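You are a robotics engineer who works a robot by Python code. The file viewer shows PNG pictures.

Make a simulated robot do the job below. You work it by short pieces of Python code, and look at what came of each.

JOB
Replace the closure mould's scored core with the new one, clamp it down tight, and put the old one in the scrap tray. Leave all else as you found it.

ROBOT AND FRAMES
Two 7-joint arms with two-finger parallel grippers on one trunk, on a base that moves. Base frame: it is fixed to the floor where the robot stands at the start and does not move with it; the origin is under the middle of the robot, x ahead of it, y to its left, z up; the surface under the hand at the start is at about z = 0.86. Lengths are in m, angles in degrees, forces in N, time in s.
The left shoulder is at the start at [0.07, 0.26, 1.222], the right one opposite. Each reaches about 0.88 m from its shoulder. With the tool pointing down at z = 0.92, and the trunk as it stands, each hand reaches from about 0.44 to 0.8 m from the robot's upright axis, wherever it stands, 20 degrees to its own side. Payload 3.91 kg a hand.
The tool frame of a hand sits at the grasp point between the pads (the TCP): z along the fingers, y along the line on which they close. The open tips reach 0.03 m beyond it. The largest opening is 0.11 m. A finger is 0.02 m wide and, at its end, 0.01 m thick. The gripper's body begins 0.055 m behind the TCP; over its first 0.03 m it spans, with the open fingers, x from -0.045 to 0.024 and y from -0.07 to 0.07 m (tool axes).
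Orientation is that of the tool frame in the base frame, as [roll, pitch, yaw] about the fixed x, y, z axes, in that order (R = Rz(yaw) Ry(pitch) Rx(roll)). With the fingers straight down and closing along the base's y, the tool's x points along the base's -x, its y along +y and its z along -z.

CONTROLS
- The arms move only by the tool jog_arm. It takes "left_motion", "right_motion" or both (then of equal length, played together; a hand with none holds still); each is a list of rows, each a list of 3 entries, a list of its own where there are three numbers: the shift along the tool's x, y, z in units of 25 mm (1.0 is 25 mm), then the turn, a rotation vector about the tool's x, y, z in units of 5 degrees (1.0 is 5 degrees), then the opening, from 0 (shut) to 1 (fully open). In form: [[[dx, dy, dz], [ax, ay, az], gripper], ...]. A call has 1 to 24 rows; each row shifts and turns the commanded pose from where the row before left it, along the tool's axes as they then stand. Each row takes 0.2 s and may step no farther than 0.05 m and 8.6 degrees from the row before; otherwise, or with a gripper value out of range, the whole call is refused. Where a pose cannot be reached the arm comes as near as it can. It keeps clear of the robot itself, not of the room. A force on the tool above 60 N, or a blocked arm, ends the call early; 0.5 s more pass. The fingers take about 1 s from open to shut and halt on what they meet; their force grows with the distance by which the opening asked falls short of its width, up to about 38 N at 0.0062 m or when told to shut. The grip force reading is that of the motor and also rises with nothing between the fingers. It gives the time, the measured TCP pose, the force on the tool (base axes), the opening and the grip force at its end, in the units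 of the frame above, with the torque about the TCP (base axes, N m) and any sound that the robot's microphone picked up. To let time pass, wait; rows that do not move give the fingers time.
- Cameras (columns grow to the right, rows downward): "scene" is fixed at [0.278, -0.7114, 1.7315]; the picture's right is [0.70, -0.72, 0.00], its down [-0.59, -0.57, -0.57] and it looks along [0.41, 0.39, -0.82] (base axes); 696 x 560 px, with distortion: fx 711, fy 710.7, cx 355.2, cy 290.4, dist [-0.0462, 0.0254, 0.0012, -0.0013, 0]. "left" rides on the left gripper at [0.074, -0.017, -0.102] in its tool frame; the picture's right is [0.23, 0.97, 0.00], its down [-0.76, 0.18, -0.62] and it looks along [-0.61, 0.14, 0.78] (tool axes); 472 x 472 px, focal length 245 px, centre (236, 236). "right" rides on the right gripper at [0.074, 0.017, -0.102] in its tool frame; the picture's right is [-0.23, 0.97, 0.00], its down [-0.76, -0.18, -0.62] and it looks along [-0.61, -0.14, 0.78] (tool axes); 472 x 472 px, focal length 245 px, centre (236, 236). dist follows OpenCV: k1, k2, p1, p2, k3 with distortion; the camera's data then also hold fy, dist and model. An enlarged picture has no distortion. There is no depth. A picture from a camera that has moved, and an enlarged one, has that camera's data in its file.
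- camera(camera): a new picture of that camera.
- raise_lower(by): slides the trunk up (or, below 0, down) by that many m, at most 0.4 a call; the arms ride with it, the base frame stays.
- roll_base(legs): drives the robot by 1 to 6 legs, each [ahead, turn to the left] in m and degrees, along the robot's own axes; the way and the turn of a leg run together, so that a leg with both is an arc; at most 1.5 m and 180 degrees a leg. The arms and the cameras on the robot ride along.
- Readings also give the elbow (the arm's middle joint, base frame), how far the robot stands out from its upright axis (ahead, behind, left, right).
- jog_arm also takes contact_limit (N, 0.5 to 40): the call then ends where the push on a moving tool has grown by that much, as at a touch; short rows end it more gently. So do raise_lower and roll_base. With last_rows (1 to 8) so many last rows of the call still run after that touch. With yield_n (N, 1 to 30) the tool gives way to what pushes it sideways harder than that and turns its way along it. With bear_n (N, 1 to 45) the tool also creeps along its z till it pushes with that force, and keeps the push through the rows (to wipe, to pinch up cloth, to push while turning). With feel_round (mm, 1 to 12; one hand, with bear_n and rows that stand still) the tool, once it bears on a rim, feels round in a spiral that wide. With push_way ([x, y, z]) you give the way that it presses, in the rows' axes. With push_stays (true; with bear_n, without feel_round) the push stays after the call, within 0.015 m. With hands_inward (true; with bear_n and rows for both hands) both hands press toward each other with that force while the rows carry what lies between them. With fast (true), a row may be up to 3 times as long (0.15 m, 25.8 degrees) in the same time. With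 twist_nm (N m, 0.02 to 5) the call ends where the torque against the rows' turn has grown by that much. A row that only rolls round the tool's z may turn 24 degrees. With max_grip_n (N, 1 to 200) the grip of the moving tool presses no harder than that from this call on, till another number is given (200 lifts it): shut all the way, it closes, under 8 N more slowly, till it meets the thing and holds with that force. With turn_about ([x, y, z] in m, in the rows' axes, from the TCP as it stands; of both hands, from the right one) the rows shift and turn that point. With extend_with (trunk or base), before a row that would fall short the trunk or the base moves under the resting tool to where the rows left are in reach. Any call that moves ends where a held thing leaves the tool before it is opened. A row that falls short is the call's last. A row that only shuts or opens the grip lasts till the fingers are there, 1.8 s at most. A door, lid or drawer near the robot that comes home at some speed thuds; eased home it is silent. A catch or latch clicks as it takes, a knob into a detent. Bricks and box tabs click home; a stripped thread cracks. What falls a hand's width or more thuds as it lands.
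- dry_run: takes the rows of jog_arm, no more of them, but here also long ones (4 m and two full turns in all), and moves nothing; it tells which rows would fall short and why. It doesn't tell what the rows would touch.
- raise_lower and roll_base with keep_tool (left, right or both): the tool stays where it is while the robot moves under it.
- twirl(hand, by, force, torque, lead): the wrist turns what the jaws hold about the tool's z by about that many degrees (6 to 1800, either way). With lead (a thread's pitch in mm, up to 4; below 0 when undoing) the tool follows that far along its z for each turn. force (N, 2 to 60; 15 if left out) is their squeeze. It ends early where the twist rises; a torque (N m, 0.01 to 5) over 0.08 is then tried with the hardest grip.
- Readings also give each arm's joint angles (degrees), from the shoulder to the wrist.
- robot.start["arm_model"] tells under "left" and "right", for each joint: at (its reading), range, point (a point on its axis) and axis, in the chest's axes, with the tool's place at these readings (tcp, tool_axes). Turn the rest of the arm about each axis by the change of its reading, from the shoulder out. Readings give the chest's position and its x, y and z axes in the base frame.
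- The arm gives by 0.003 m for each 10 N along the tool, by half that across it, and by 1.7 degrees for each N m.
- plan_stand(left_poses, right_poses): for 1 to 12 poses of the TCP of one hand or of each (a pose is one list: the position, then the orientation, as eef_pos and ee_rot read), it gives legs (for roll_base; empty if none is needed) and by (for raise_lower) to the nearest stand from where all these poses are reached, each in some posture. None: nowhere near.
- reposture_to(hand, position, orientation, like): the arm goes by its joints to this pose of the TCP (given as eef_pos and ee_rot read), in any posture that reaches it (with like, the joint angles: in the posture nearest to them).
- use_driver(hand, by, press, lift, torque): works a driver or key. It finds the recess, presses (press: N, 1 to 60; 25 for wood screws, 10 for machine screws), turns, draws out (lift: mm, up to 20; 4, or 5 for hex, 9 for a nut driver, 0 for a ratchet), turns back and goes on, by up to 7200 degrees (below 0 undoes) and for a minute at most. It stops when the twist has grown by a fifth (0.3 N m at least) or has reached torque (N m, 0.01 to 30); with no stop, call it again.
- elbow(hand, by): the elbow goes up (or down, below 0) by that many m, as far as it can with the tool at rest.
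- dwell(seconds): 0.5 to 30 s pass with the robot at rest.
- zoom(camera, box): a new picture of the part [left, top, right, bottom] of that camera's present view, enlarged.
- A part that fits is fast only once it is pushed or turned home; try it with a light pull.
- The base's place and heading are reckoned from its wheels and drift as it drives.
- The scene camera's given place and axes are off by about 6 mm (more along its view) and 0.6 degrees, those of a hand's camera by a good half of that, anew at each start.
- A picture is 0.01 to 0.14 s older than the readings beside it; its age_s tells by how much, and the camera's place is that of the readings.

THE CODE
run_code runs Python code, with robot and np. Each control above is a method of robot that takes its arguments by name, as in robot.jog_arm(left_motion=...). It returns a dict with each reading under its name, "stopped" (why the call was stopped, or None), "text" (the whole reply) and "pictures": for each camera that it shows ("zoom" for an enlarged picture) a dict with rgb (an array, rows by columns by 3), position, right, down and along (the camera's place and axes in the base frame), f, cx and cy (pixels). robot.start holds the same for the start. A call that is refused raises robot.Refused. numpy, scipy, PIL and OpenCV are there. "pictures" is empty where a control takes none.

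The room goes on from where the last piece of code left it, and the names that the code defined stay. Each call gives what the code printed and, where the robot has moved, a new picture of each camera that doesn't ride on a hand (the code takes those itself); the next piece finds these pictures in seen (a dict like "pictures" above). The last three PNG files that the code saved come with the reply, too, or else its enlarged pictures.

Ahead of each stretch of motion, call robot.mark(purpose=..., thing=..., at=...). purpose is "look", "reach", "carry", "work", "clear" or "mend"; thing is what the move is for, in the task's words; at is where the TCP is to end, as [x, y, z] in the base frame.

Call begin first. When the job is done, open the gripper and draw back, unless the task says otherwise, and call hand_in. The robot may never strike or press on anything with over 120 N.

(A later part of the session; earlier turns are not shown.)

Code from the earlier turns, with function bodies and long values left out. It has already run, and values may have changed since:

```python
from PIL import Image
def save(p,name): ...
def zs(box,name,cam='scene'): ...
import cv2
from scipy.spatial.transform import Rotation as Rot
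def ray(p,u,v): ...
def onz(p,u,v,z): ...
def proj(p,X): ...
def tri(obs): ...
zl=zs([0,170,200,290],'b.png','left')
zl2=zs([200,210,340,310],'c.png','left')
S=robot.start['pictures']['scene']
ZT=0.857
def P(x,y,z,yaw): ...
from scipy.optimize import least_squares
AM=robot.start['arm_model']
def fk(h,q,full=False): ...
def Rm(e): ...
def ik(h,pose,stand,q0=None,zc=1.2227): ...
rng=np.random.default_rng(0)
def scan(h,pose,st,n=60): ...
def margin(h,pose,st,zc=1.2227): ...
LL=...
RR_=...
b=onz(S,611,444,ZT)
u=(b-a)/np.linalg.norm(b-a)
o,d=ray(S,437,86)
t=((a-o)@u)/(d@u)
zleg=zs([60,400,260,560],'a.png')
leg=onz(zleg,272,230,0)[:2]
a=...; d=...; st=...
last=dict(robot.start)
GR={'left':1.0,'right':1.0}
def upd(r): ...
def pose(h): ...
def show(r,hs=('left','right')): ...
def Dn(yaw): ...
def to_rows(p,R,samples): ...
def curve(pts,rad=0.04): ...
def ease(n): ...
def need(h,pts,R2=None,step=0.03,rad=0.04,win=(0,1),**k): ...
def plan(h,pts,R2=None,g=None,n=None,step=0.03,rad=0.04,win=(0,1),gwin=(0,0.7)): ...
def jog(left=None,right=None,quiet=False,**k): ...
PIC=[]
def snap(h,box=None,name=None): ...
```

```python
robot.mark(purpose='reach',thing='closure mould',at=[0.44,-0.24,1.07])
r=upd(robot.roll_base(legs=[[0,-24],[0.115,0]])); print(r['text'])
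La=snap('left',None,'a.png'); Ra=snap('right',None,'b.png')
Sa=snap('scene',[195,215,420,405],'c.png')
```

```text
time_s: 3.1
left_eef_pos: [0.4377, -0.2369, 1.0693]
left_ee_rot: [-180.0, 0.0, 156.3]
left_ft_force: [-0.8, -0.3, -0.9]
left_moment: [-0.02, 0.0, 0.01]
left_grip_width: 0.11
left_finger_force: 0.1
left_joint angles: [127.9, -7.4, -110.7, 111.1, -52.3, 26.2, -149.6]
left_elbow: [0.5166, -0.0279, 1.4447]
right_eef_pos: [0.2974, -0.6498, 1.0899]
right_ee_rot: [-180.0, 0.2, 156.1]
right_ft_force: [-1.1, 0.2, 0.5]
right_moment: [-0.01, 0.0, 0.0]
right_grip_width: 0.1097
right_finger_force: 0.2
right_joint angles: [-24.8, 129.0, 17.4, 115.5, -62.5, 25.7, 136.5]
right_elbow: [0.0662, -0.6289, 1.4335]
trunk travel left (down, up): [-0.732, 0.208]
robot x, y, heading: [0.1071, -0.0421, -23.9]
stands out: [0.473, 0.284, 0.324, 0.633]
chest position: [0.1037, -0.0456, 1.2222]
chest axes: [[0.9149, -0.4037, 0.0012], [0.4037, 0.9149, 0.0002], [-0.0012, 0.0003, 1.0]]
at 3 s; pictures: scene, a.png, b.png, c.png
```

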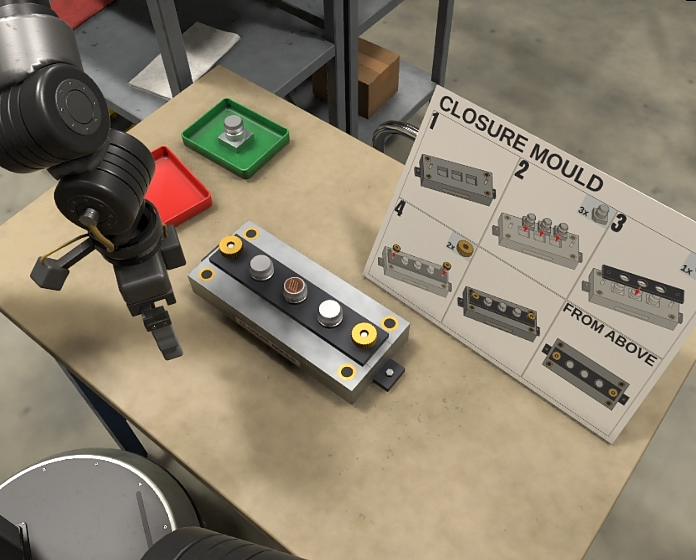

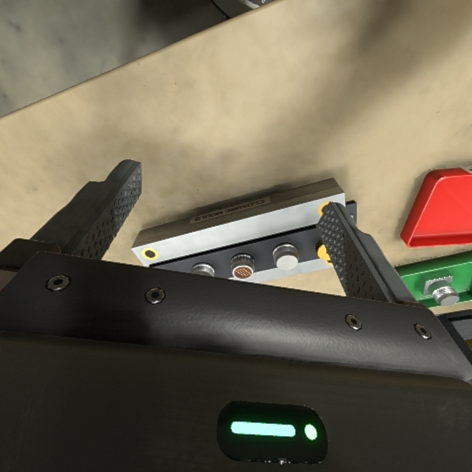

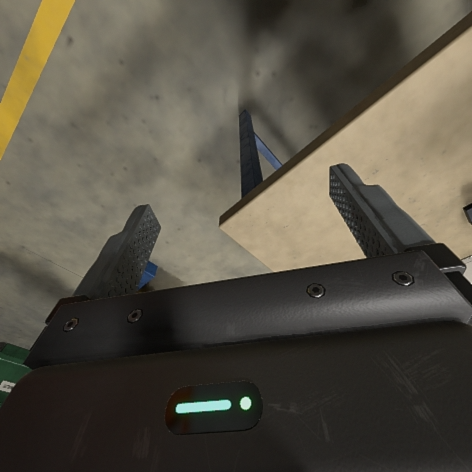

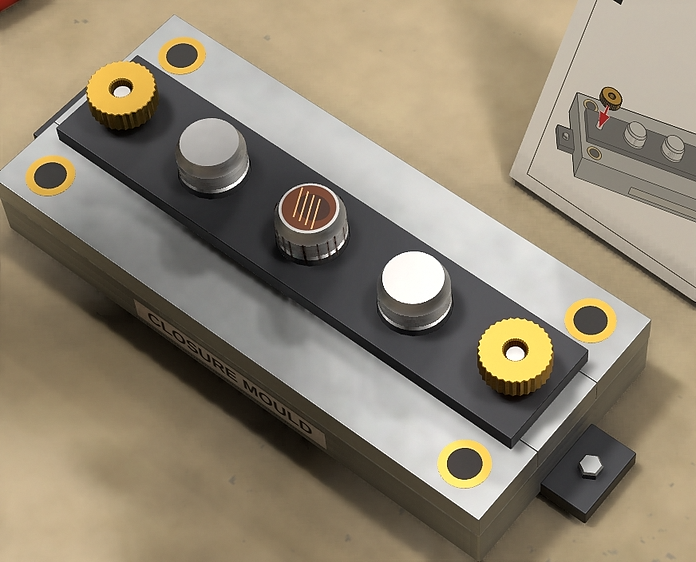

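```python
La1=snap('left',[125,170,365,300],'a.png'); La2=snap('left',[405,255,472,322],'b.png')
def blob(p,u,v,rad,z,kind='dark',dbg=False):
    # centre of a flat round patch, fitted on its own plane
    im=np.asarray(p['rgb']).astype(np.float32); c0=onz(p,u,v,z)
    ch={'dark':im[...,0]-im[...,2],'grey':im.mean(2)}[kind]; ch=cv2.GaussianBlur(ch,(0,0),0.7)
    from scipy.ndimage import map_coordinates
    for it in range(3):
        E=[]
        rs=np.linspace(0.72*rad,1.28*rad,60)
        for a in np.linspace(0,2*np.pi,72,endpoint=False):
            X=c0+np.outer(rs,[np.cos(a),np.sin(a),0]); uv=np.array([proj(p,x) for x in X])
            val=map_coordinates(ch,[uv[:,1],uv[:,0]],order=1); gr=np.abs(np.gradient(val)); gr=np.maximum(gr-0.5*gr.max(),0)
            if gr.sum()>0: E.append((X*gr[:,None]).sum(0)/gr.sum())
        E=np.array(E)
        s=least_squares(lambda c:np.linalg.norm(E[:,:2]-c[:2],axis=1)-c[2],[c0[0],c0[1],rad],loss='cauchy',f_scale=0.0002,x_scale=0.001)
        c0=np.array([s.x[0],s.x[1],z])
    return proj(p,c0),c0,s.x[2],np.median(np.abs(s.fun))
for n,uv in dict(FL=(50,175),BL=(182,55),FR=(464,463),BR=(590,320)).items(): print(n,blob(Sa,*uv,0.0078,0.897))
for n,uv in dict(NL=(121,88),NR=(515,350)).items(): print(n,blob(Sa,*uv,0.017,0.925,'grey'))
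for n,uv in dict(CL=(210,142),CM=(310,207),CR=(413,276)).items(): print(n,blob(Sa,*uv,0.014,0.931,'grey'))
```

```text
FL (array([ 49.9032, 174.9147]), array([ 0.559 , -0.1386,  0.897 ]), np.float64(0.007996085957708123), np.float64(2.9201156001738837e-05))
BL (array([181.433 ,  54.9751]), array([ 0.6537, -0.1278,  0.897 ]), np.float64(0.008017394097254289), np.float64(3.128842053137619e-05))
FR (array([464.2249, 463.0751]), array([ 0.5873, -0.3957,  0.897 ]), np.float64(0.008063586696110724), np.float64(4.706968483431367e-05))
BR (array([590.1038, 319.8073]), array([ 0.682 , -0.3851,  0.897 ]), np.float64(0.008054926695300673), np.float64(3.142693306013543e-05))
NL (array([120.4565,  87.4152]), array([ 0.607 , -0.1414,  0.925 ]), np.float64(0.016557386384558004), np.float64(0.00021738008903444614))
NR (array([514.8645, 349.4017]), array([ 0.6335, -0.3824,  0.925 ]), np.float64(0.016479597100665263), np.float64(0.00018259703798972904))
CL (array([208.8004, 141.4124]), array([ 0.6127, -0.2008,  0.931 ]), np.float64(0.014185774335251077), np.float64(7.13483495753068e-05))
CM (array([308.2634, 207.3907]), array([ 0.6195, -0.2627,  0.931 ]), np.float64(0.013530190818991462), np.float64(7.437891379257194e-05))
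CR (array([412.9159, 276.9101]), array([ 0.6263, -0.3251,  0.931 ]), np.float64(0.014205809939575157), np.float64(4.4364311748255544e-05))
at 3 s; pictures: a.png, b.png
```

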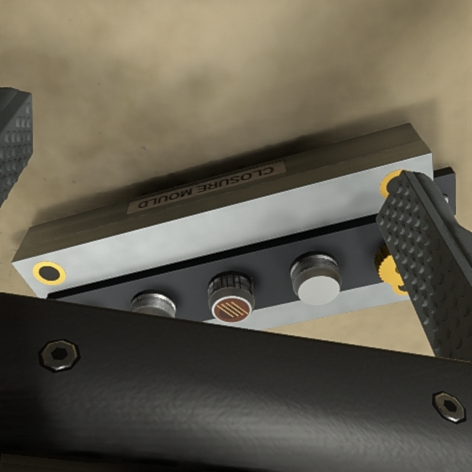

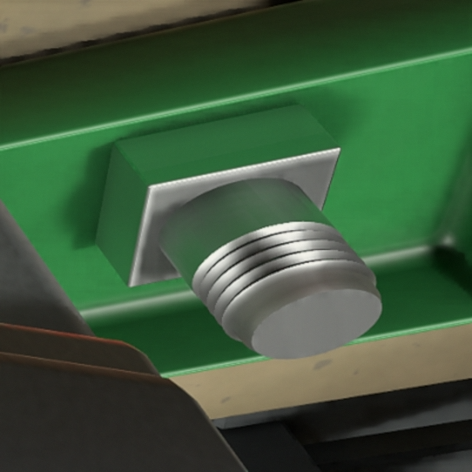

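```python
rows=plan('left',[[0.595,-0.148,1.04],[0.607,-0.141,0.995]],Dn(276.3),g=0.55)
print(len(rows)); print(robot.dry_run(left_motion=rows)['text'])
robot.mark(purpose='reach',thing='left clamp nut',at=[0.607,-0.141,0.94])
jog(left=rows)
Lb=snap('left',None,'a.png'); Lb1=snap('left',[130,90,350,310],'b.png')
```

```text
17
every row is in reach
t 7.0 stopped: None
  left [0.609, -0.1424, 0.9934] [179.8, -0.2, -83.8] F [-0.4, -0.1, 0.0] M [-0.02, 0.01, -0.02] w 0.06 gf 0.1 q [112.1, 14.0, -117.2, 105.0, -63.6, 15.3, -60.6]
at 7 s; pictures: scene, a.png, b.png
```

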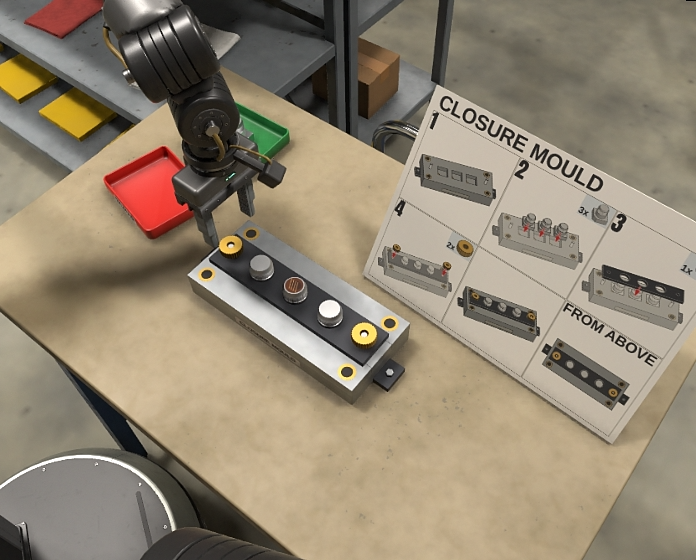

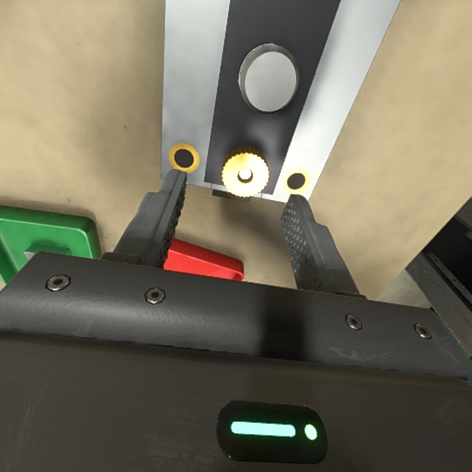

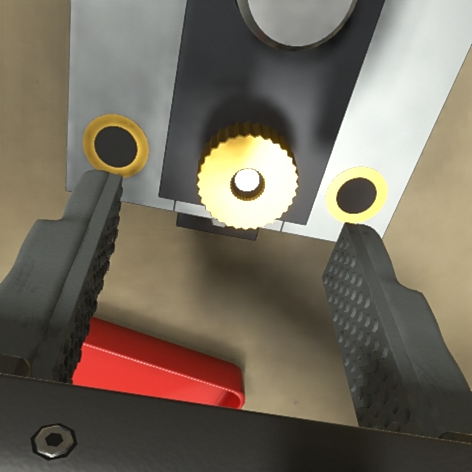

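```python
Sb=snap('scene',[170,170,290,270],'c.png')
robot.mark(purpose='reach',thing='right clamp nut',at=[0.6335,-0.3824,0.94])
try:
    r=upd(robot.reposture_to(hand='right',position=[0.615,-0.44,1.07],orientation=[180,0,-100],like=[120,15,-130,85,-58,33,15])); print(r['text'])
except robot.Refused as e: print('refused',e)
Rb=snap('right',None,'a.png')
```

```text
time_s: 12.3
left_eef_pos: [0.6093, -0.1425, 0.9931]
left_ee_rot: [179.8, -0.2, -83.9]
left_ft_force: [-0.2, 0.4, -0.2]
left_moment: [0.03, -0.04, -0.02]
left_grip_width: 0.06
left_finger_force: 0.1
left_joint angles: [112.8, 13.6, -118.5, 105.1, -62.2, 15.7, -60.3]
left_elbow: [0.6205, 0.0795, 1.3534]
right_eef_pos: [0.6141, -0.4394, 1.07]
right_ee_rot: [179.7, 0.1, -100.0]
right_ft_force: [0.2, -0.3, 0.4]
right_moment: [0.0, 0.01, 0.03]
right_grip_width: 0.1097
right_finger_force: 0.0
right_joint angles: [115.6, 7.8, -124.0, 69.2, -70.8, 34.4, 45.6]
right_elbow: [0.3752, -0.4791, 1.3728]
trunk travel left (down, up): [-0.732, 0.208]
robot x, y, heading: [0.107, -0.0421, -23.9]
stands out: [0.697, 0.284, 0.391, 0.368]
chest position: [0.1057, -0.0463, 1.2228]
chest axes: [[0.9149, -0.4037, -0.0004], [0.4037, 0.9149, 0.0], [0.0004, -0.0001, 1.0]]
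at 12 s; pictures: scene, c.png, a.png
```

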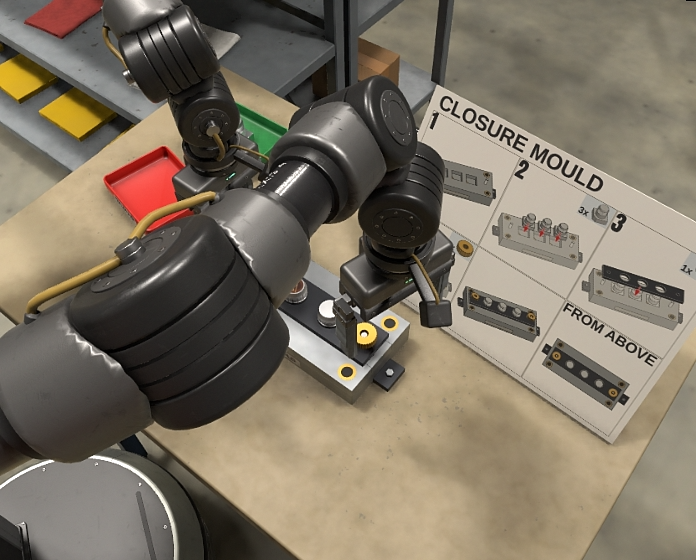

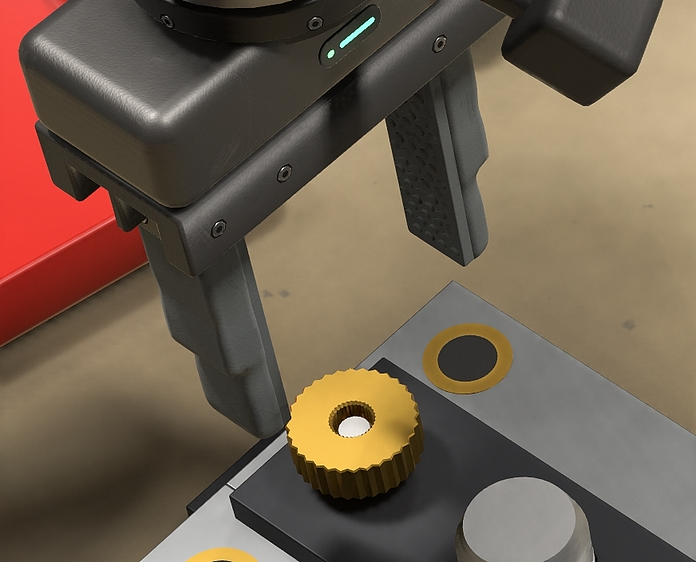

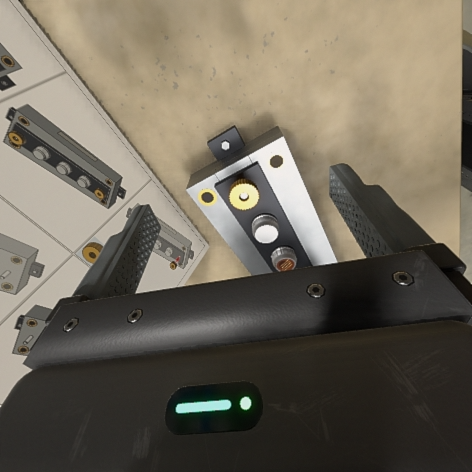

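```python
Lf1=snap('left',[135,150,215,230]); Lf2=snap('left',[260,175,340,255])
Rf1=snap('right',[105,185,185,265]); Rf2=snap('right',[305,145,385,225])
def big(p,k=2): return cv2.resize(np.asarray(p['rgb']).astype(np.uint8),None,fx=k,fy=k,interpolation=cv2.INTER_CUBIC)
def gam(a,g=0.6): return (255*(a/255.)**g).astype(np.uint8)
Image.fromarray(gam(np.hstack([Lf1['rgb'],Lf2['rgb']]))).save('a.png')
Image.fromarray(gam(np.hstack([Rf1['rgb'],Rf2['rgb']]))).save('b.png')
Rb1=snap('right',[175,115,335,275],'c.png')
Lb2=snap('left',[150,30,330,210])
for p in (La,Lb,Lf1,Ra,Rb): print(p['R'].T@(p['position']-p['tcp']),p['R'].T@p['right'],p['R'].T@p['along'])
```

```text
[ 0.071  -0.0148 -0.1014] [0.2253 0.9743 0.0017] [-0.6065  0.139   0.7828]
[ 0.0747 -0.0187 -0.1028] [0.2252 0.9743 0.0003] [-0.6082  0.1404  0.7813]
[ 0.0746 -0.0188 -0.1028] [0.2264 0.9741 0.0001] [-0.6083  0.1413  0.7811]
[ 0.0745  0.0173 -0.1018] [-0.2243  0.9745 -0.0002] [-0.606  -0.1393  0.7832]
[ 0.0725  0.0154 -0.1022] [-0.2267  0.974  -0.0009] [-0.6071 -0.1406  0.7821]
at 12 s; pictures: a.png, b.png, c.png
```

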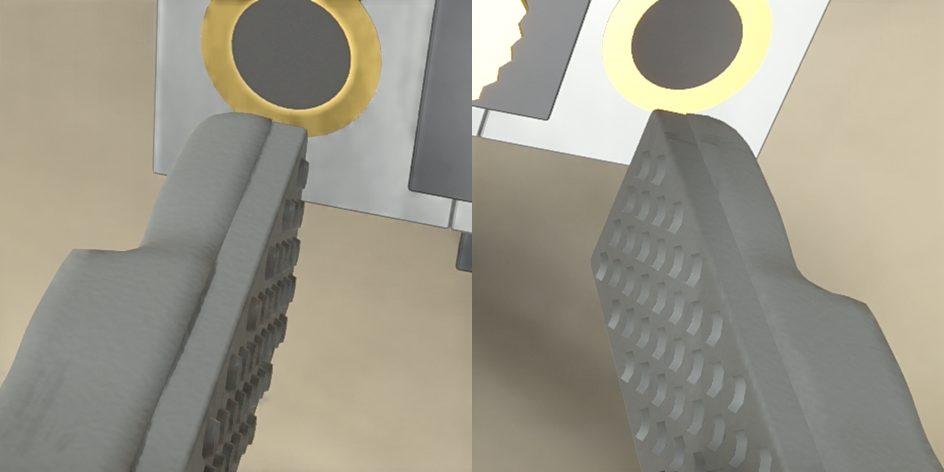

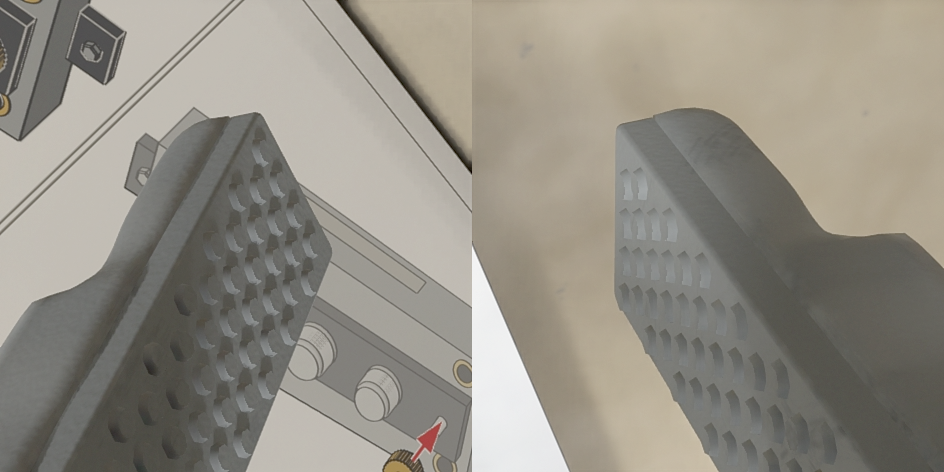

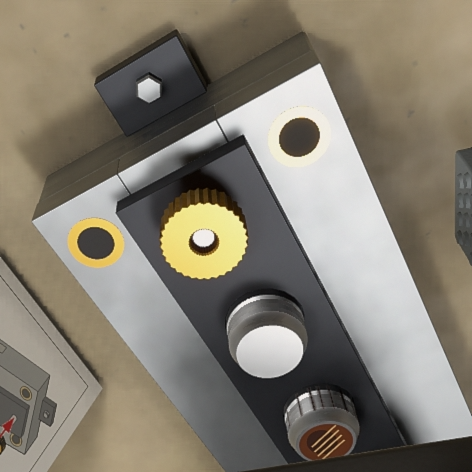

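```python
SC={'left':[(58,283),(155,296),(353,322),(422,331)],'right':[(71,325),(135,315),(316,290),(403,278)]}
scp={}
rowsim=[]
for h in SC:
    scp[h]=[snap(h,[u-20,v-20,u+20,v+20]) for u,v in SC[h]]
    ims=[]
    for p in scp[h]:
        a=gam(np.asarray(p['rgb'])).copy(); a=cv2.resize(a,(300,300),interpolation=cv2.INTER_AREA)
        cv2.drawMarker(a,(150,150),(255,0,0),cv2.MARKER_CROSS,14,1); ims.append(a)
    rowsim.append(np.hstack(ims))
Image.fromarray(np.vstack(rowsim)).save('a.png')
print([(p['f'],p['cx'],p['cy']) for p in scp['left']],(Lf1['f'],Lf1['cx'],Lf1['cy']))
```

```text
[(2887.1, 2336.4, -318.6), (2887.1, 1191.8, -472.0), (2887.1, -1144.6, -778.8), (2887.1, -1958.8, -885.0)] (1443.6, 595.9, 507.4)
at 12 s; pictures: a.png
```

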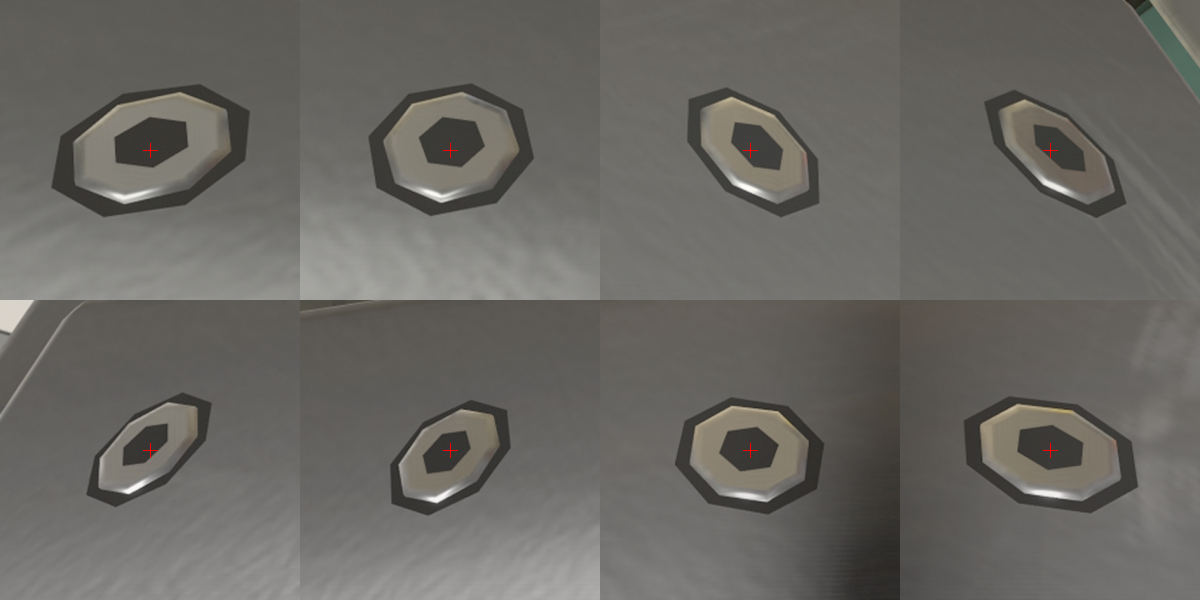

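```python
def nomcam(h):
    s=1 if h=='left' else -1
    al=np.array([-0.6071,0.1405*s,0.782]); al/=np.linalg.norm(al); rt=np.array([0.1405*s,0.6071,0]); rt/=np.linalg.norm(rt)
    return np.array([0.074,-0.017*s,-0.102]),np.array([rt,np.cross(al,rt),al]).T
def nrm(p,u,v): return np.array([(u+0.5-p['cx'])/p['f'],(v+0.5-p['cy'])/p['f']])
FO=[('left',nrm(Lf1,308,127),1,-1,0.06),('left',nrm(Lf2,182,109),1,1,0.06),('left',nrm(Lf2,118,263),-1,1,0.06),
    ('left',nrm(zl,333,76),1,-1,0.11),('left',nrm(zl,335,147),-1,-1,0.11),('left',nrm(zl2,437,39),1,1,0.11),('left',nrm(zl2,392,121),-1,1,0.11),
    ('right',nrm(Rf1,260,111),1,-1,0.11),('right',nrm(Rf1,333,251),-1,-1,0.11),('right',nrm(Rf2,144,124),1,1,0.11),('right',nrm(Rf2,143,298),-1,1,0.11)]
SO=[]
for h,uvs in (('left',[(151.5,142),(152,142),(157,146),(160,148)]),('right',[(145.5,144),(147,152),(149,149),(150.5,147)])):
    for i,(u,v) in enumerate(uvs): SO.append((h,nrm(scp[h][i],u*472/300,v*472/300),i))
RAD=dict(FL=0.008,BL=0.008,FR=0.008,BR=0.008,NL=0.0165,NR=0.0165,CL=0.0142,CR=0.0142,CM=0.0138)
ZZ=dict(F=0.897,B=0.897,N=0.925,C=0.929)
def feat(p,n,u,v):
    b=blob(p,u,v,RAD[n],ZZ[n[0]],'grey'); print(n,b); return (n,nrm(p,*b[0]))
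VIEWS=[]
def addview(p,fs): VIEWS.append(dict(cam=p['cam'],tcp=p.get('tcp'),R=p.get('R'),obs=[feat(p,n,*uv) for n,uv in fs.items()]))
addview(Sa,dict(FL=(50,175),BL=(182,55),FR=(464,463),BR=(590,320),NL=(121,88),NR=(515,350),CL=(210,142),CR=(413,276)))
addview(La1,dict(FR=(48,272),CL=(319,290),CM=(232,309)))
addview(Lb1,dict(BL=(115,146),FL=(357,195),NL=(248,183)))
VIEWS[-1]['obs'].append(feat(Lb2,'CL',(270-150)*472/180,(81-30)*472/180))
addview(Rb1,dict(BR=(96,242),FR=(299,137),NR=(204,242),CR=(270,351),CM=(326,440)))
PR=dict(cl=(np.zeros(6),[.003]*3+[.006]*3),cr=(np.zeros(6),[.003]*3+[.006]*3),cs=(np.zeros(6),[.008]*3+[.011]*3),
        fin=([0.01,0,0.03],[.001,.001,.0005]),scr=([0.025,-0.06,0.025,0.045],[.002,.005,.02,.02]),
        mo=([0.6205,-0.2618,0.897,np.radians(6.28)],[.02,.02,.02,.1]),dim=([0.1294,0.0477,0.1212,0.028,0.0625,0.032],[.01]*6))
def mpt(n,P_):
    bl,bw,nl,nh,cl,ch=P_['dim']
    q=dict(FL=(-bw,bl,0),BL=(bw,bl,0),FR=(-bw,-bl,0),BR=(bw,-bl,0),NL=(0,nl,nh),NR=(0,-nl,nh),CL=(0,cl,ch),CM=(0,0,ch),CR=(0,-cl,ch))[n]
    return Rot.from_rotvec([0,0,P_['mo'][3]]).apply(q)+P_['mo'][:3]
def camT(h,P_):
    if h=='scene': t,R=S['position'],np.array([S['right'],S['down'],S['along']]).T
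    else: t,R=nomcam(h)
    c=P_['c'+h[0]]; return t+c[:3],Rot.from_rotvec(c[3:]).as_matrix()@R
def pr(t,R,X): d=R.T@(X-t); return d[:2]/d[2]
def bundle():
    global CAL
    pri=dict(PR)
    for i,v in enumerate(VIEWS):
        if v['cam']!='scene': pri['v%d'%i]=(np.zeros(6),[.0008]*3+[.0025]*3)
    ks=list(pri); x0=np.concatenate([pri[k][0] for k in ks]); sg=np.concatenate([pri[k][1] for k in ks]); ix=np.cumsum([0]+[len(pri[k][1]) for k in ks])
    un=lambda y:{k:(x0+y*sg)[ix[i]:ix[i+1]] for i,k in enumerate(ks)}
    def f(y):
        P_=un(y); e=[]; C={h:camT(h,P_) for h in ('left','right','scene')}
        w,ee,tz=P_['fin']
        for h,o,sx,sy,op in FO: e.append((pr(*C[h],np.array([sx*w,sy*(op/2+ee),tz]))-o)/0.0015)
        x,z,a,b=P_['scr']
        for h,o,i in SO: e.append((pr(*C[h],np.array([x,(-b,-a,a,b)[i],z]))-o)/0.0008)
        for i,v in enumerate(VIEWS):
            t,R=C[v['cam']]; s=0.0002
            if v['cam']!='scene':
                d=P_['v%d'%i]; Rt=Rot.from_rotvec(d[3:]).as_matrix()@v['R']; t=v['tcp']+d[:3]+Rt@t; R=Rt@R; s=0.0008
            for n,o in v['obs']: e.append((pr(t,R,mpt(n,P_))-o)/(s*(2 if n[0]=='C' else 1)))
        return np.r_[np.concatenate(e),y]
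    s=least_squares(f,np.zeros(len(x0))); CAL=un(s.x); sd=np.sqrt(np.diag(np.linalg.inv(s.jac.T@s.jac)))*sg
    for i,k in enumerate(ks): print(k,CAL[k],'+-',sd[ix[i]:ix[i+1]])
    print('res',s.fun[:-len(x0)].round(1))
bundle()
for n in ('NL','NR','CM'): print(n,mpt(n,CAL))
```

```text
FL (array([ 49.9461, 175.0237]), array([ 0.559 , -0.1386,  0.897 ]), np.float64(0.007998700169839293), np.float64(4.0921557471473684e-05))
BL (array([181.4424,  55.1055]), array([ 0.6537, -0.1279,  0.897 ]), np.float64(0.008003632881234655), np.float64(6.203340186405372e-05))
FR (array([464.209 , 463.2303]), array([ 0.5872, -0.3958,  0.897 ]), np.float64(0.008005483823320026), np.float64(3.591798620057422e-05))
BR (array([590.0795, 319.8875]), array([ 0.682 , -0.3851,  0.897 ]), np.float64(0.008008266479704141), np.float64(2.9779342502693484e-05))
NL (array([120.5062,  87.3983]), array([ 0.607 , -0.1414,  0.925 ]), np.float64(0.016556879816315987), np.float64(0.00021895042396508253))
NR (array([514.9033, 349.3347]), array([ 0.6336, -0.3824,  0.925 ]), np.float64(0.016494476576628888), np.float64(0.00018578406245878948))
CL (array([208.8398, 141.4049]), array([ 0.6135, -0.1995,  0.929 ]), np.float64(0.014233039438572391), np.float64(8.764137017513302e-05))
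CR (array([412.9232, 276.9081]), array([ 0.6272, -0.3241,  0.929 ]), np.float64(0.014243270771077775), np.float64(4.16972538431655e-05))
FR (array([ 48.8531, 273.0025]), array([ 0.5902, -0.3976,  0.897 ]), np.float64(0.007818618965985794), np.float64(6.691930200629619e-05))
CL (array([318.3469, 290.5617]), array([ 0.6147, -0.1976,  0.929 ]), np.float64(0.014445530094444686), np.float64(8.385520907344245e-05))
CM (array([231.0288, 309.2906]), array([ 0.6222, -0.2611,  0.929 ]), np.float64(0.013437384011603984), np.float64(0.00019934585896302492))
BL (array([115.4681, 146.8036]), array([ 0.6512, -0.1284,  0.897 ]), np.float64(0.008202799498916958), np.float64(2.6723093088594323e-05))
FL (array([355.9383, 195.6544]), array([ 0.5534, -0.1406,  0.897 ]), np.float64(0.008141932348950175), np.float64(2.6899412658614244e-05))
NL (array([247.126 , 184.6877]), array([ 0.6029, -0.1422,  0.925 ]), np.float64(0.01729357405690574), np.float64(0.00022368994779596064))
CL (array([316.8641, 141.8332]), array([ 0.6099, -0.2028,  0.929 ]), np.float64(0.01485020693085669), np.float64(2.8902373952679507e-05))
BR (array([ 95.4437, 242.8657]), array([ 0.6801, -0.3784,  0.897 ]), np.float64(0.007958505224016728), np.float64(2.7754981178404643e-05))
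FR (array([298.8812, 137.0743]), array([ 0.5851, -0.3889,  0.897 ]), np.float64(0.00796148833751363), np.float64(2.8972025103982633e-05))
NR (array([203.5283, 241.9533]), array([ 0.6318, -0.3754,  0.925 ]), np.float64(0.01662182912738656), np.float64(0.00018161880601274757))
CR (array([269.1114, 352.106 ]), array([ 0.6253, -0.3166,  0.929 ]), np.float64(0.014396899513437207), np.float64(3.9477674933659744e-05))
CM (array([326.1073, 443.5272]), array([ 0.6182, -0.253 ,  0.929 ]), np.float64(0.013314520518393156), np.float64(0.00035078346966164586))
cl [-0.002  -0.0004  0.0028 -0.0039 -0.0038  0.004 ] +- [0.0005 0.0002 0.0008 0.0009 0.003  0.0012]
cr [ 0.002  -0.0004 -0.002   0.0026  0.0005 -0.0007] +- [0.0006 0.0002 0.0008 0.001  0.0031 0.0013]
cs [ 0.0048  0.0032  0.0003 -0.0009  0.0043  0.0058] +- [0.0033 0.0029 0.0033 0.003  0.0033 0.0024]
fin [0.0096 0.0007 0.03  ] +- [0.0001 0.0002 0.0005]
scr [ 0.0231 -0.0638  0.0252  0.046 ] +- [0.0005 0.0007 0.0002 0.0004]
mo [ 0.6159 -0.2619  0.903   0.1156] +- [0.0006 0.0006 0.0013 0.0022]
dim [0.1281 0.0471 0.1201 0.0277 0.0622 0.032 ] +- [0.0004 0.0002 0.0004 0.0003 0.0003 0.0004]
v1 [ 0.0001 -0.      0.0001  0.0007 -0.0002 -0.0008] +- [0.0007 0.0007 0.0007 0.0021 0.0023 0.0021]
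v2 [-0.0001  0.0002  0.0002  0.0009  0.001  -0.0004] +- [0.0006 0.0006 0.0006 0.0024 0.0021 0.002 ]
v3 [ 0.     -0.0002 -0.0003 -0.0008 -0.0004  0.0006] +- [0.0006 0.0007 0.0006 0.0023 0.0023 0.0021]
res [ 0.2  0.7  0.  -0.6  0.3 -1.1  0.2 -0.1 -0.8  1.3 -0.3 -1.  -0.3  0.2 -0.3  0.2 -0.2  0.2  0.1  0.6 -0.  -0.5  0.  -0.2  0.1 -0.2  0.1  0.2 -0.1  0.3  0.1  0.  -0.1 -0.2 -0.1 -0.1  0.2  0.2 -0.1
  0.2  0.1  0.2 -0.  -0.2 -0.2  0.1  0.  -0.2  0.1 -0.  -0.3 -0.3  0.3 -0.  -0.  -0.3 -0.2  0.2  0.2  0.5  0.1 -0.2 -0.2  0.8  0.6 -0.1 -0.8 -0.4  0.1  0.5  0.  -0.2 -0.1 -0.2  0.1  0.1 -0.2 -0.6]
NL [ 0.6021 -0.1426  0.9307]
NR [ 0.6298 -0.3812  0.9307]
CM [ 0.6159 -0.2619  0.935 ]
at 12 s; pictures: none, as the robot has not moved
```

```python
def fix(p):
    q=dict(p); t,R=camT(p['cam'],CAL)
    if p['cam']!='scene': t=p['tcp']+p['R']@t; R=p['R']@R
    q.update(position=t,right=R[:,0],down=R[:,1],along=R[:,2],cx=p['cx']-0.5,cy=p['cy']-0.5); return q
for sx in (1,-1): print('check',proj(fix(Sb),Lb['tcp']+Lb['R']@[sx*0.0096,-0.0307,0.03]))
YM=270+np.degrees(CAL['mo'][3])
NL=mpt('NL',CAL); NR=mpt('NR',CAL)
lp=[[NL[0],NL[1],0.975],[NL[0],NL[1],0.947]]; rp=[[NR[0],NR[1],1.01],[NR[0],NR[1],0.98]]
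n=max(need('right',rp,Dn(YM),step=0.02),8)
robot.mark(purpose='reach',thing='clamp nuts',at=lp[-1])
jog(left=plan('left',lp,Dn(YM),g=0.45,n=n,rad=0.01),right=plan('right',rp,Dn(YM),g=0.5,n=n))
Lc=snap('left',[110,110,370,370],'a.png'); Rc=snap('right',[120,80,360,320],'b.png')
```

```text
check [465.9549 266.5969]
check [410.3993 230.7551]
t 14.3 stopped: None
  left [0.6038, -0.1423, 0.9477] [179.9, 0.0, -83.7] F [-0.1, -0.3, -0.1] M [0.01, 0.01, 0.03] w 0.0501 gf 0.0 q [107.6, 12.7, -120.0, 105.1, -60.7, 10.1, -59.4]
  right [0.6318, -0.3823, 0.9791] [-179.8, -0.2, -83.4] F [-0.2, -0.1, -0.2] M [0.01, 0.05, 0.02] w 0.0544 gf 0.1 q [107.0, 2.0, -124.5, 69.6, -63.4, 27.2, 38.3]
at 14 s; pictures: scene, a.png, b.png
```

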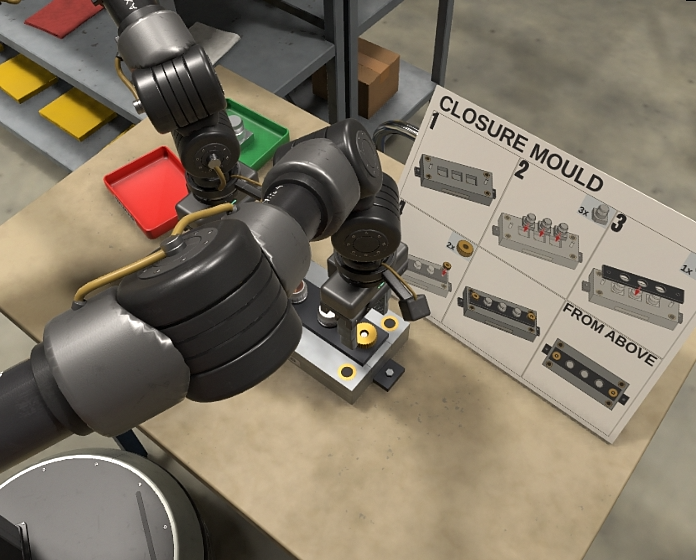

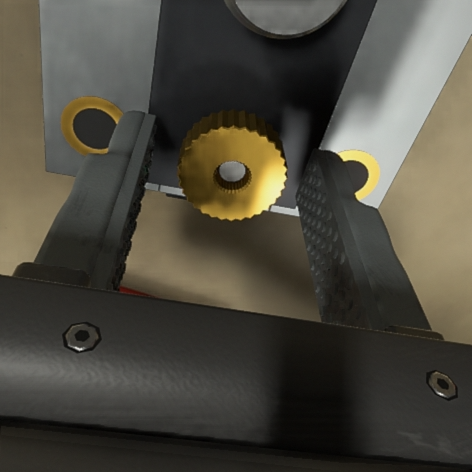

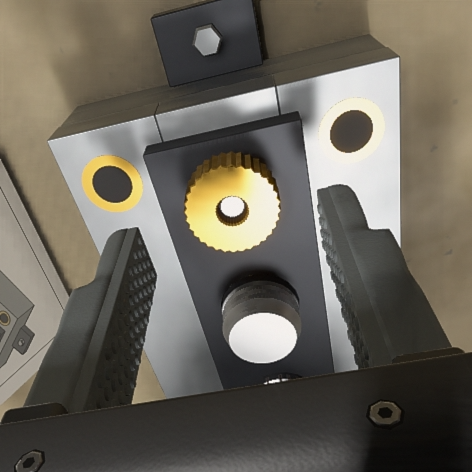

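```python
from scipy.ndimage import map_coordinates
def projN(p,X):
    d=np.atleast_2d(X)-p['position']; zz=d@p['along']
    return np.c_[p['cx']+p['f']*(d@p['right'])/zz,p['cy']+p['f']*(d@p['down'])/zz]
def circ(p,c0,rad,band=0.25,fixr=False):
    im=cv2.GaussianBlur(np.asarray(p['rgb']).astype(np.float32),(0,0),1.0); c0=np.array(c0,float); r0=rad
    for it in range(4):
        E=[]; rs=np.linspace((1-band)*rad,(1+band)*rad,80)
        for a in np.linspace(0,2*np.pi,180,endpoint=False):
            X=c0+np.outer(rs,[np.cos(a),np.sin(a),0]); uv=projN(p,X)
            if uv.min()<0 or uv[:,0].max()>im.shape[1]-1 or uv[:,1].max()>im.shape[0]-1: continue
            val=np.array([map_coordinates(im[...,k],[uv[:,1],uv[:,0]],order=1) for k in range(3)])
            gr=np.linalg.norm(np.gradient(val,axis=1),axis=0); i=gr.argmax(); w=np.maximum(gr-0.6*gr[i],0)*(np.abs(np.arange(80)-i)<8)
            if w.sum()>0: E.append((X*w[:,None]).sum(0)/w.sum())
        E=np.array(E); fs=0.0004 if r0>0.016 and r0<0.0168 else 0.0001
        s=least_squares(lambda c:np.linalg.norm(E[:,:2]-c[:2],axis=1)-(r0 if fixr else c[2]),[c0[0],c0[1],rad],loss='cauchy',f_scale=fs,x_scale=0.001)
        c0[:2]=s.x[:2]
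        if it>=1: band*=0.6; rad=s.x[2]
    return c0,s.x[2],np.median(np.abs(s.fun)),E
def zoom_on(h,X,rad,k=1.7):
    p=fix(snap(h)); uv=projN(p,np.array(X)+rad*k*np.array([[np.cos(a),np.sin(a),0] for a in np.linspace(0,6.28,16)]))
    c=(uv.min(0)+uv.max(0))/2; w=max((uv.max(0)-uv.min(0)).max()/2,30)
    c=np.clip(c,w,472-w); return snap(h,[int(c[0]-w),int(c[1]-w),int(c[0]+w),int(c[1]+w)])
def draw(p,sets):
    a=np.ascontiguousarray(np.asarray(p['rgb']).astype(np.uint8)).copy()
    for X,col in sets:
        for u,v in projN(p,X): cv2.circle(a,(int(round(u)),int(round(v))),1,col,-1)
    return a
def look(h,names,out=None):
    obs=[];ims=[]
    for n in names:
        X=mpt(n,CAL); p=zoom_on(h,X,RAD[n]); q=fix(p); c,r,e,E=circ(q,X,RAD[n]*0.99)
        print(n,c,round(r,5),round(e,5)); obs.append((n,nrm(p,*projN(q,c)[0]))); ims.append(cv2.resize(draw(q,[(E,(255,0,0)),(c,(0,0,255))]),(330,330),interpolation=cv2.INTER_AREA))
    VIEWS.append(dict(cam=h,tcp=p['tcp'],R=p['R'],obs=obs))
    if out: Image.fromarray(np.hstack(ims)).save(out)
    return len(VIEWS)-1
def vpose(i):
    v=VIEWS[i]; d=CAL['v%d'%i]; return v['tcp']+d[:3],Rot.from_rotvec(d[3:]).as_matrix()@v['R']
def intool(i,n): t,R=vpose(i); return R.T@(mpt(n,CAL)-t)
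iL=look('left',['BL','FL','NL','CL'],'a.png'); iR=look('right',['BR','FR','NR','CR'],'b.png')
bundle(); print(intool(iL,'NL'),intool(iR,'NR'))
```

```text
BL [ 0.6496 -0.1299  0.903 ] 0.00797 1e-05
FL [ 0.5558 -0.1407  0.903 ] 0.008 6e-05
NL [ 0.6038 -0.1433  0.9307] 0.01645 0.00023
CL [ 0.6102 -0.2011  0.935 ] 0.01407 1e-05
BR [ 0.6797 -0.3841  0.903 ] 0.00798 1e-05
FR [ 0.5861 -0.3948  0.903 ] 0.00796 1e-05
NR [ 0.6319 -0.3815  0.9307] 0.0163 0.00021
CR [ 0.6253 -0.324   0.935 ] 0.014 2e-05
cl [-0.0021 -0.0004  0.003  -0.0039 -0.0044  0.0039] +- [0.0005 0.0002 0.0008 0.0009 0.0027 0.0011]
cr [ 0.002  -0.0004 -0.0018  0.0026  0.     -0.0007] +- [0.0005 0.0002 0.0008 0.0009 0.0028 0.0012]
cs [ 0.0055  0.0027  0.0001 -0.0004  0.0042  0.0056] +- [0.0032 0.0027 0.003  0.003  0.0032 0.002 ]
fin [0.0096 0.0006 0.03  ] +- [0.0001 0.0002 0.0005]
scr [ 0.0231 -0.0636  0.0252  0.0459] +- [0.0004 0.0007 0.0002 0.0003]
mo [ 0.6168 -0.262   0.9029  0.1153] +- [0.0004 0.0005 0.001  0.0016]
dim [0.1282 0.0471 0.1202 0.0277 0.0622 0.0319] +- [0.0003 0.0002 0.0003 0.0002 0.0002 0.0003]
v1 [ 0.0004 -0.0001  0.0002  0.0007 -0.0009 -0.0006] +- [0.0007 0.0006 0.0007 0.0021 0.0023 0.002 ]
v2 [ 0.0008 -0.      0.0003  0.001   0.0006 -0.0007] +- [0.0005 0.0005 0.0005 0.0023 0.002  0.0018]
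v3 [ 0.0007 -0.0005 -0.0003 -0.0012 -0.0013  0.0001] +- [0.0005 0.0006 0.0006 0.0022 0.0022 0.002 ]
v4 [-0.0007  0.0006 -0.0002 -0.0001 -0.0005  0.0005] +- [0.0005 0.0005 0.0005 0.0023 0.0018 0.0018]
v5 [-0.0013 -0.0001  0.0001  0.      0.0008  0.0008] +- [0.0005 0.0005 0.0005 0.0024 0.0021 0.0019]
res [ 0.4  0.7 -0.  -0.6  0.3 -1.2  0.2 -0.2 -0.8  1.2 -0.2 -1.  -0.2  0.2 -0.4  0.3 -0.3  0.2  0.1  0.6 -0.  -0.5 -0.  -0.2  0.1 -0.2  0.1  0.2 -0.2  0.4  0.2  0.  -0.1 -0.2 -0.1 -0.1  0.2  0.2 -0.1
  0.   0.   0.2  0.  -0.3 -0.1  0.1  0.  -0.1  0.1  0.1 -0.2 -0.1  0.2 -0.   0.2 -0.3 -0.4  0.3  0.1  0.5  0.1 -0.3 -0.2  0.9  0.4 -0.1 -0.7 -0.7  0.   0.5  0.  -0.1 -0.2 -0.2  0.1  0.1 -0.3 -0.6
 -0.2 -0.2 -0.2 -0.1  0.8  0.1 -0.6  0.3  0.2  0.2  0.1 -0.2  0.   0.   0.   0.2]
[0.001  0.0002 0.0169] [-0.0011 -0.0001  0.0486]
at 14 s; pictures: a.png, b.png
```

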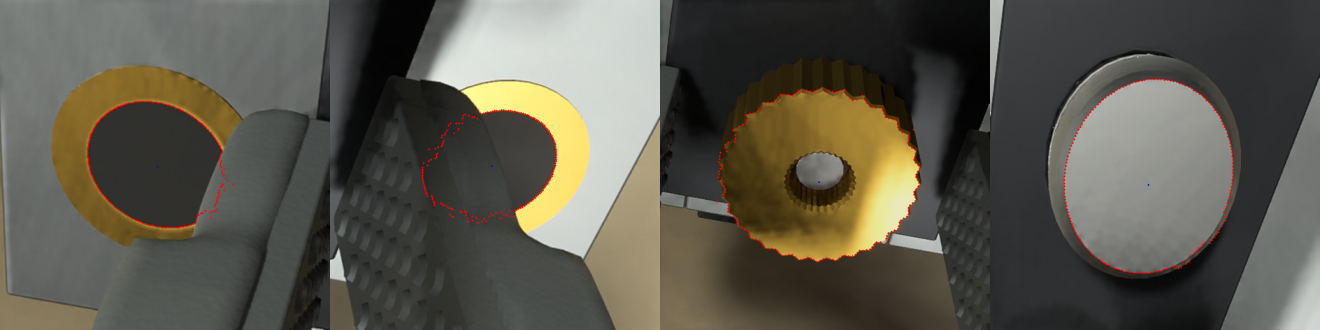

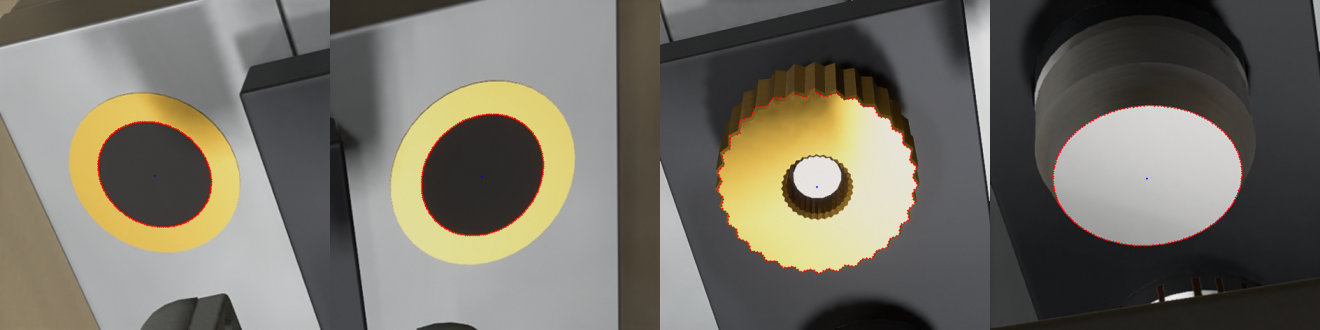

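```python
def rel(h,d,n,g=None,rv=(0,0,0)):
    g0=GR[h]; g=g0 if g is None else g; u=np.r_[0,ease(n)]
    return [[(np.array(d)*(u[i+1]-u[i])/0.025).tolist(),(np.array(rv)*(u[i+1]-u[i])/5).tolist(),float(g0+(g-g0)*u[i+1])] for i in range(n)]
robot.mark(purpose='reach',thing='clamp nuts',at=[0.6306,-0.3814,0.9475])
jog(left=rel('left',[0.001,0.0002,0],4,0.4),right=rel('right',[-0.0011,-0.0001,0.0318],4,0.4))
iL=look('left',['BL','FL','NL','CL']); iR=look('right',['BR','FR','NR','CR'])
import io,contextlib
def qb():
    with contextlib.redirect_stdout(io.StringIO()): bundle()
qb(); a=intool(iL,'NL'); print(a,intool(iR,'NR'))
G0={'left':(pose('left'),iL),'right':(pose('right'),iR)}
if np.linalg.norm(a[:2])<0.001:
    robot.mark(purpose='work',thing='left clamp nut',at=list(pose('left')[0]))
    r=upd(robot.twirl(hand='left',by=-360,force=25,torque=1.5,lead=-1.5)); print(r['text'])
snap('left',None,'a.png');
```

```text
t 15.5 stopped: None
  left [0.6032, -0.1428, 0.9473] [179.9, 0.0, -83.4] F [-0.1, 0.0, 0.1] M [0.03, -0.01, 0.01] w 0.0448 gf 0.1 q [107.5, 12.6, -119.9, 105.1, -60.7, 10.1, -59.0]
  right [0.6305, -0.3808, 0.9479] [-179.8, -0.2, -83.4] F [0.4, -0.1, -0.2] M [0.01, 0.0, -0.02] w 0.0456 gf 0.1 q [103.6, 1.7, -124.9, 68.7, -61.9, 24.6, 38.5]
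BL [ 0.6495 -0.1297  0.9029] 0.00796 1e-05
FL [ 0.556  -0.1405  0.9029] 0.00797 3e-05
NL [ 0.6039 -0.143   0.9306] 0.01642 0.00021
CL [ 0.6103 -0.2007  0.9348] 0.01403 1e-05
BR [ 0.6789 -0.3837  0.9029] 0.00805 1e-05
FR [ 0.5846 -0.3946  0.9029] 0.00802 1e-05
NR [ 0.6309 -0.381   0.9306] 0.01654 0.00021
CR [ 0.624  -0.3229  0.9348] 0.01411 0.0003
[ 0.0002 -0.0005  0.0169] [ 0.0008 -0.0001  0.0164]
time_s: 28.5
left_eef_pos: [0.6038, -0.1443, 0.9502]
left_ee_rot: [-179.8, -0.1, 96.8]
left_ft_force: [-0.9, 0.9, -0.1]
left_mean force: [-0.72, 0.18, -1.92]
left_moment: [0.02, 0.01, -0.02]
left_grip_width: 0.0513
left_finger_force: 0.0
left_joint angles: [94.2, 16.7, -97.1, 102.0, -83.3, 2.8, 115.9]
left_elbow: [0.645, 0.0869, 1.2442]
right_eef_pos: [0.6306, -0.381, 0.9481]
right_ee_rot: [-179.8, -0.2, -83.4]
right_ft_force: [0.2, 0.4, 0.5]
right_mean force: [0.12, -0.07, 0.04]
right_moment: [-0.02, -0.02, 0.02]
right_grip_width: 0.0456
right_finger_force: 0.0
right_joint angles: [103.7, 1.7, -124.9, 68.7, -62.0, 24.7, 38.5]
right_elbow: [0.4102, -0.4508, 1.2966]
trunk travel left (down, up): [-0.732, 0.208]
robot x, y, heading: [0.107, -0.0421, -23.9]
stands out: [0.677, 0.284, 0.399, 0.331]
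chest position: [0.1054, -0.0471, 1.2193]
chest axes: [[0.9149, -0.4037, -0.0003], [0.4037, 0.9149, -0.0001], [0.0003, -0.0001, 1.0]]
fingers rolled: -360.0
strokes: 3
at 29 s; pictures: scene, a.png
```

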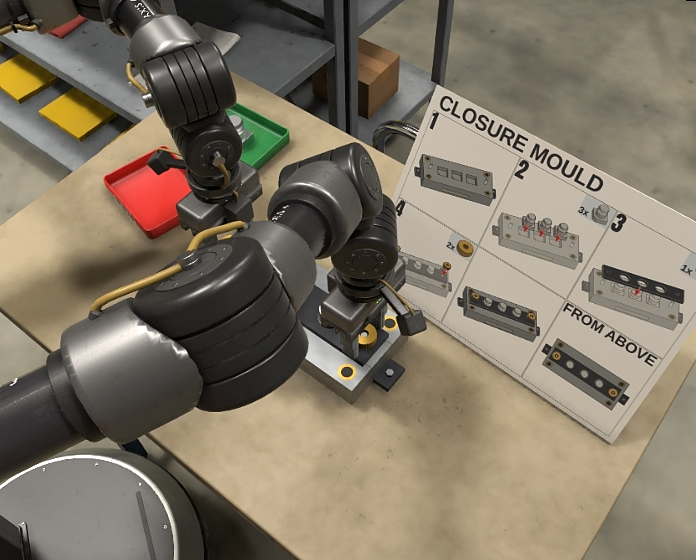

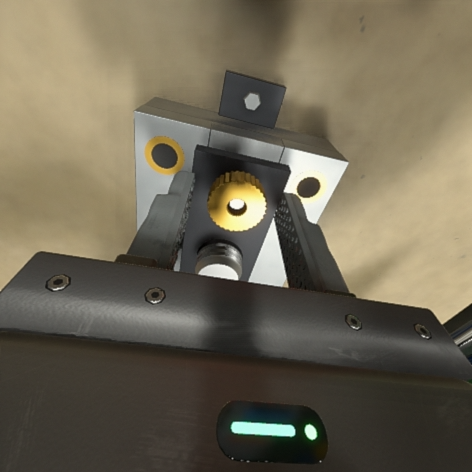

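```python
iL=look('left',['BL','FL','CL'],'a.png'); bundle(); print(intool(iL,'NL'))
def fixv(p,i):
    q=dict(p); q['tcp'],q['R']=vpose(i); return fix(q)
def nutrise(h,n,i,dz0=0.002,out=None):
    X=mpt(n,CAL); p=zoom_on(h,X+[0,0,dz0],0.0165); q=fixv(p,i)
    c,r,e,E=circ(q,X+[0,0,dz0],0.0164); o=q['position']; d=c-o; t=((X-o)[:2]@d[:2])/(d[:2]@d[:2]); Y=o+t*d
    print('nut rise',Y-X,'r',r*t)
    if out: Image.fromarray(draw(q,[(E,(255,0,0))])).save(out)
    return q
q=nutrise('left','NL',iL,out='b.png')
```

```text
BL [ 0.6492 -0.131   0.9031] 0.00792 1e-05
FL [ 0.5561 -0.1417  0.9031] 0.00794 1e-05
CL [ 0.6101 -0.2015  0.9349] 0.01395 4e-05
cl [-0.0018 -0.0004  0.0027 -0.0038 -0.0052  0.0041] +- [0.0005 0.0002 0.0007 0.0008 0.0025 0.001 ]
cr [ 0.0023 -0.0003 -0.0021  0.0027 -0.0007 -0.0005] +- [0.0005 0.0002 0.0007 0.0009 0.0026 0.0011]
cs [ 0.0064  0.0022 -0.0009  0.0004  0.0046  0.0054] +- [0.0031 0.0026 0.0029 0.0029 0.0032 0.0018]
fin [0.0096 0.0008 0.03  ] +- [0.0001 0.0002 0.0005]
scr [ 0.0233 -0.0639  0.0252  0.046 ] +- [0.0004 0.0007 0.0002 0.0003]
mo [ 0.617  -0.2626  0.9037  0.1147] +- [0.0003 0.0004 0.0008 0.0012]
dim [0.128  0.047  0.12   0.0275 0.0621 0.0318] +- [0.0003 0.0001 0.0003 0.0002 0.0002 0.0002]
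v1 [ 0.0007 -0.0004  0.0002  0.0004 -0.0015 -0.0008] +- [0.0006 0.0006 0.0006 0.002  0.0022 0.002 ]
v2 [ 0.001  -0.0004  0.0003  0.0008  0.0006 -0.0009] +- [0.0004 0.0004 0.0004 0.0023 0.002  0.0017]
v3 [ 0.0008 -0.0005 -0.0004 -0.0013 -0.0014 -0.0002] +- [0.0005 0.0006 0.0006 0.0022 0.0022 0.0019]
v4 [-0.0005  0.0003 -0.0001 -0.0001 -0.0004  0.0002] +- [0.0004 0.0004 0.0004 0.0022 0.0018 0.0016]
v5 [-0.0012 -0.0001  0.0001  0.      0.0008  0.0005] +- [0.0004 0.0005 0.0004 0.0023 0.0021 0.0018]
v6 [-0.0006  0.      0.0002 -0.0001 -0.0007  0.0001] +- [0.0004 0.0004 0.0004 0.0022 0.0018 0.0016]
v7 [-0.      0.0002 -0.0009  0.0001 -0.0003 -0.0003] +- [0.0004 0.0004 0.0004 0.0023 0.002  0.0018]
v8 [-0.0003  0.0008  0.0005  0.0003 -0.     -0.0001] +- [0.0004 0.0006 0.0004 0.0024 0.0023 0.0018]
res [ 0.2  0.7  0.1 -0.6  0.4 -1.1  0.3 -0.1 -0.7  1.3 -0.3 -1.  -0.3  0.2 -0.2  0.3 -0.1  0.2  0.2  0.6  0.  -0.5  0.1 -0.2  0.1 -0.2  0.   0.2 -0.1  0.4  0.1  0.1 -0.2 -0.2 -0.2 -0.1  0.2  0.1 -0.
 -0.2  0.   0.3  0.  -0.4 -0.   0.2 -0.1 -0.   0.1  0.2 -0.3 -0.1  0.2  0.   0.3 -0.2 -0.7  0.4 -0.1  0.5  0.1 -0.3 -0.2  1.   0.4 -0.1 -0.7 -0.8  0.   0.4  0.   0.  -0.3 -0.3  0.   0.1 -0.3 -0.6
 -0.2 -0.2 -0.2  0.   0.8  0.2 -0.5  0.1  0.1  0.2  0.2 -0.1 -0.  -0.1 -0.   0.1 -0.4 -0.3 -0.2  0.   1.   0.2 -0.6  0.1  0.2 -0.1 -0.4 -0.   0.4  0.  -0.3  0.1  0.2  0.  -0.2 -0.1 -0.   0.1]
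[ 0.0001 -0.0002  0.0195]
nut rise [-0.0001 -0.0001  0.0015] r 0.016389631015967042
at 29 s; pictures: a.png, b.png
```

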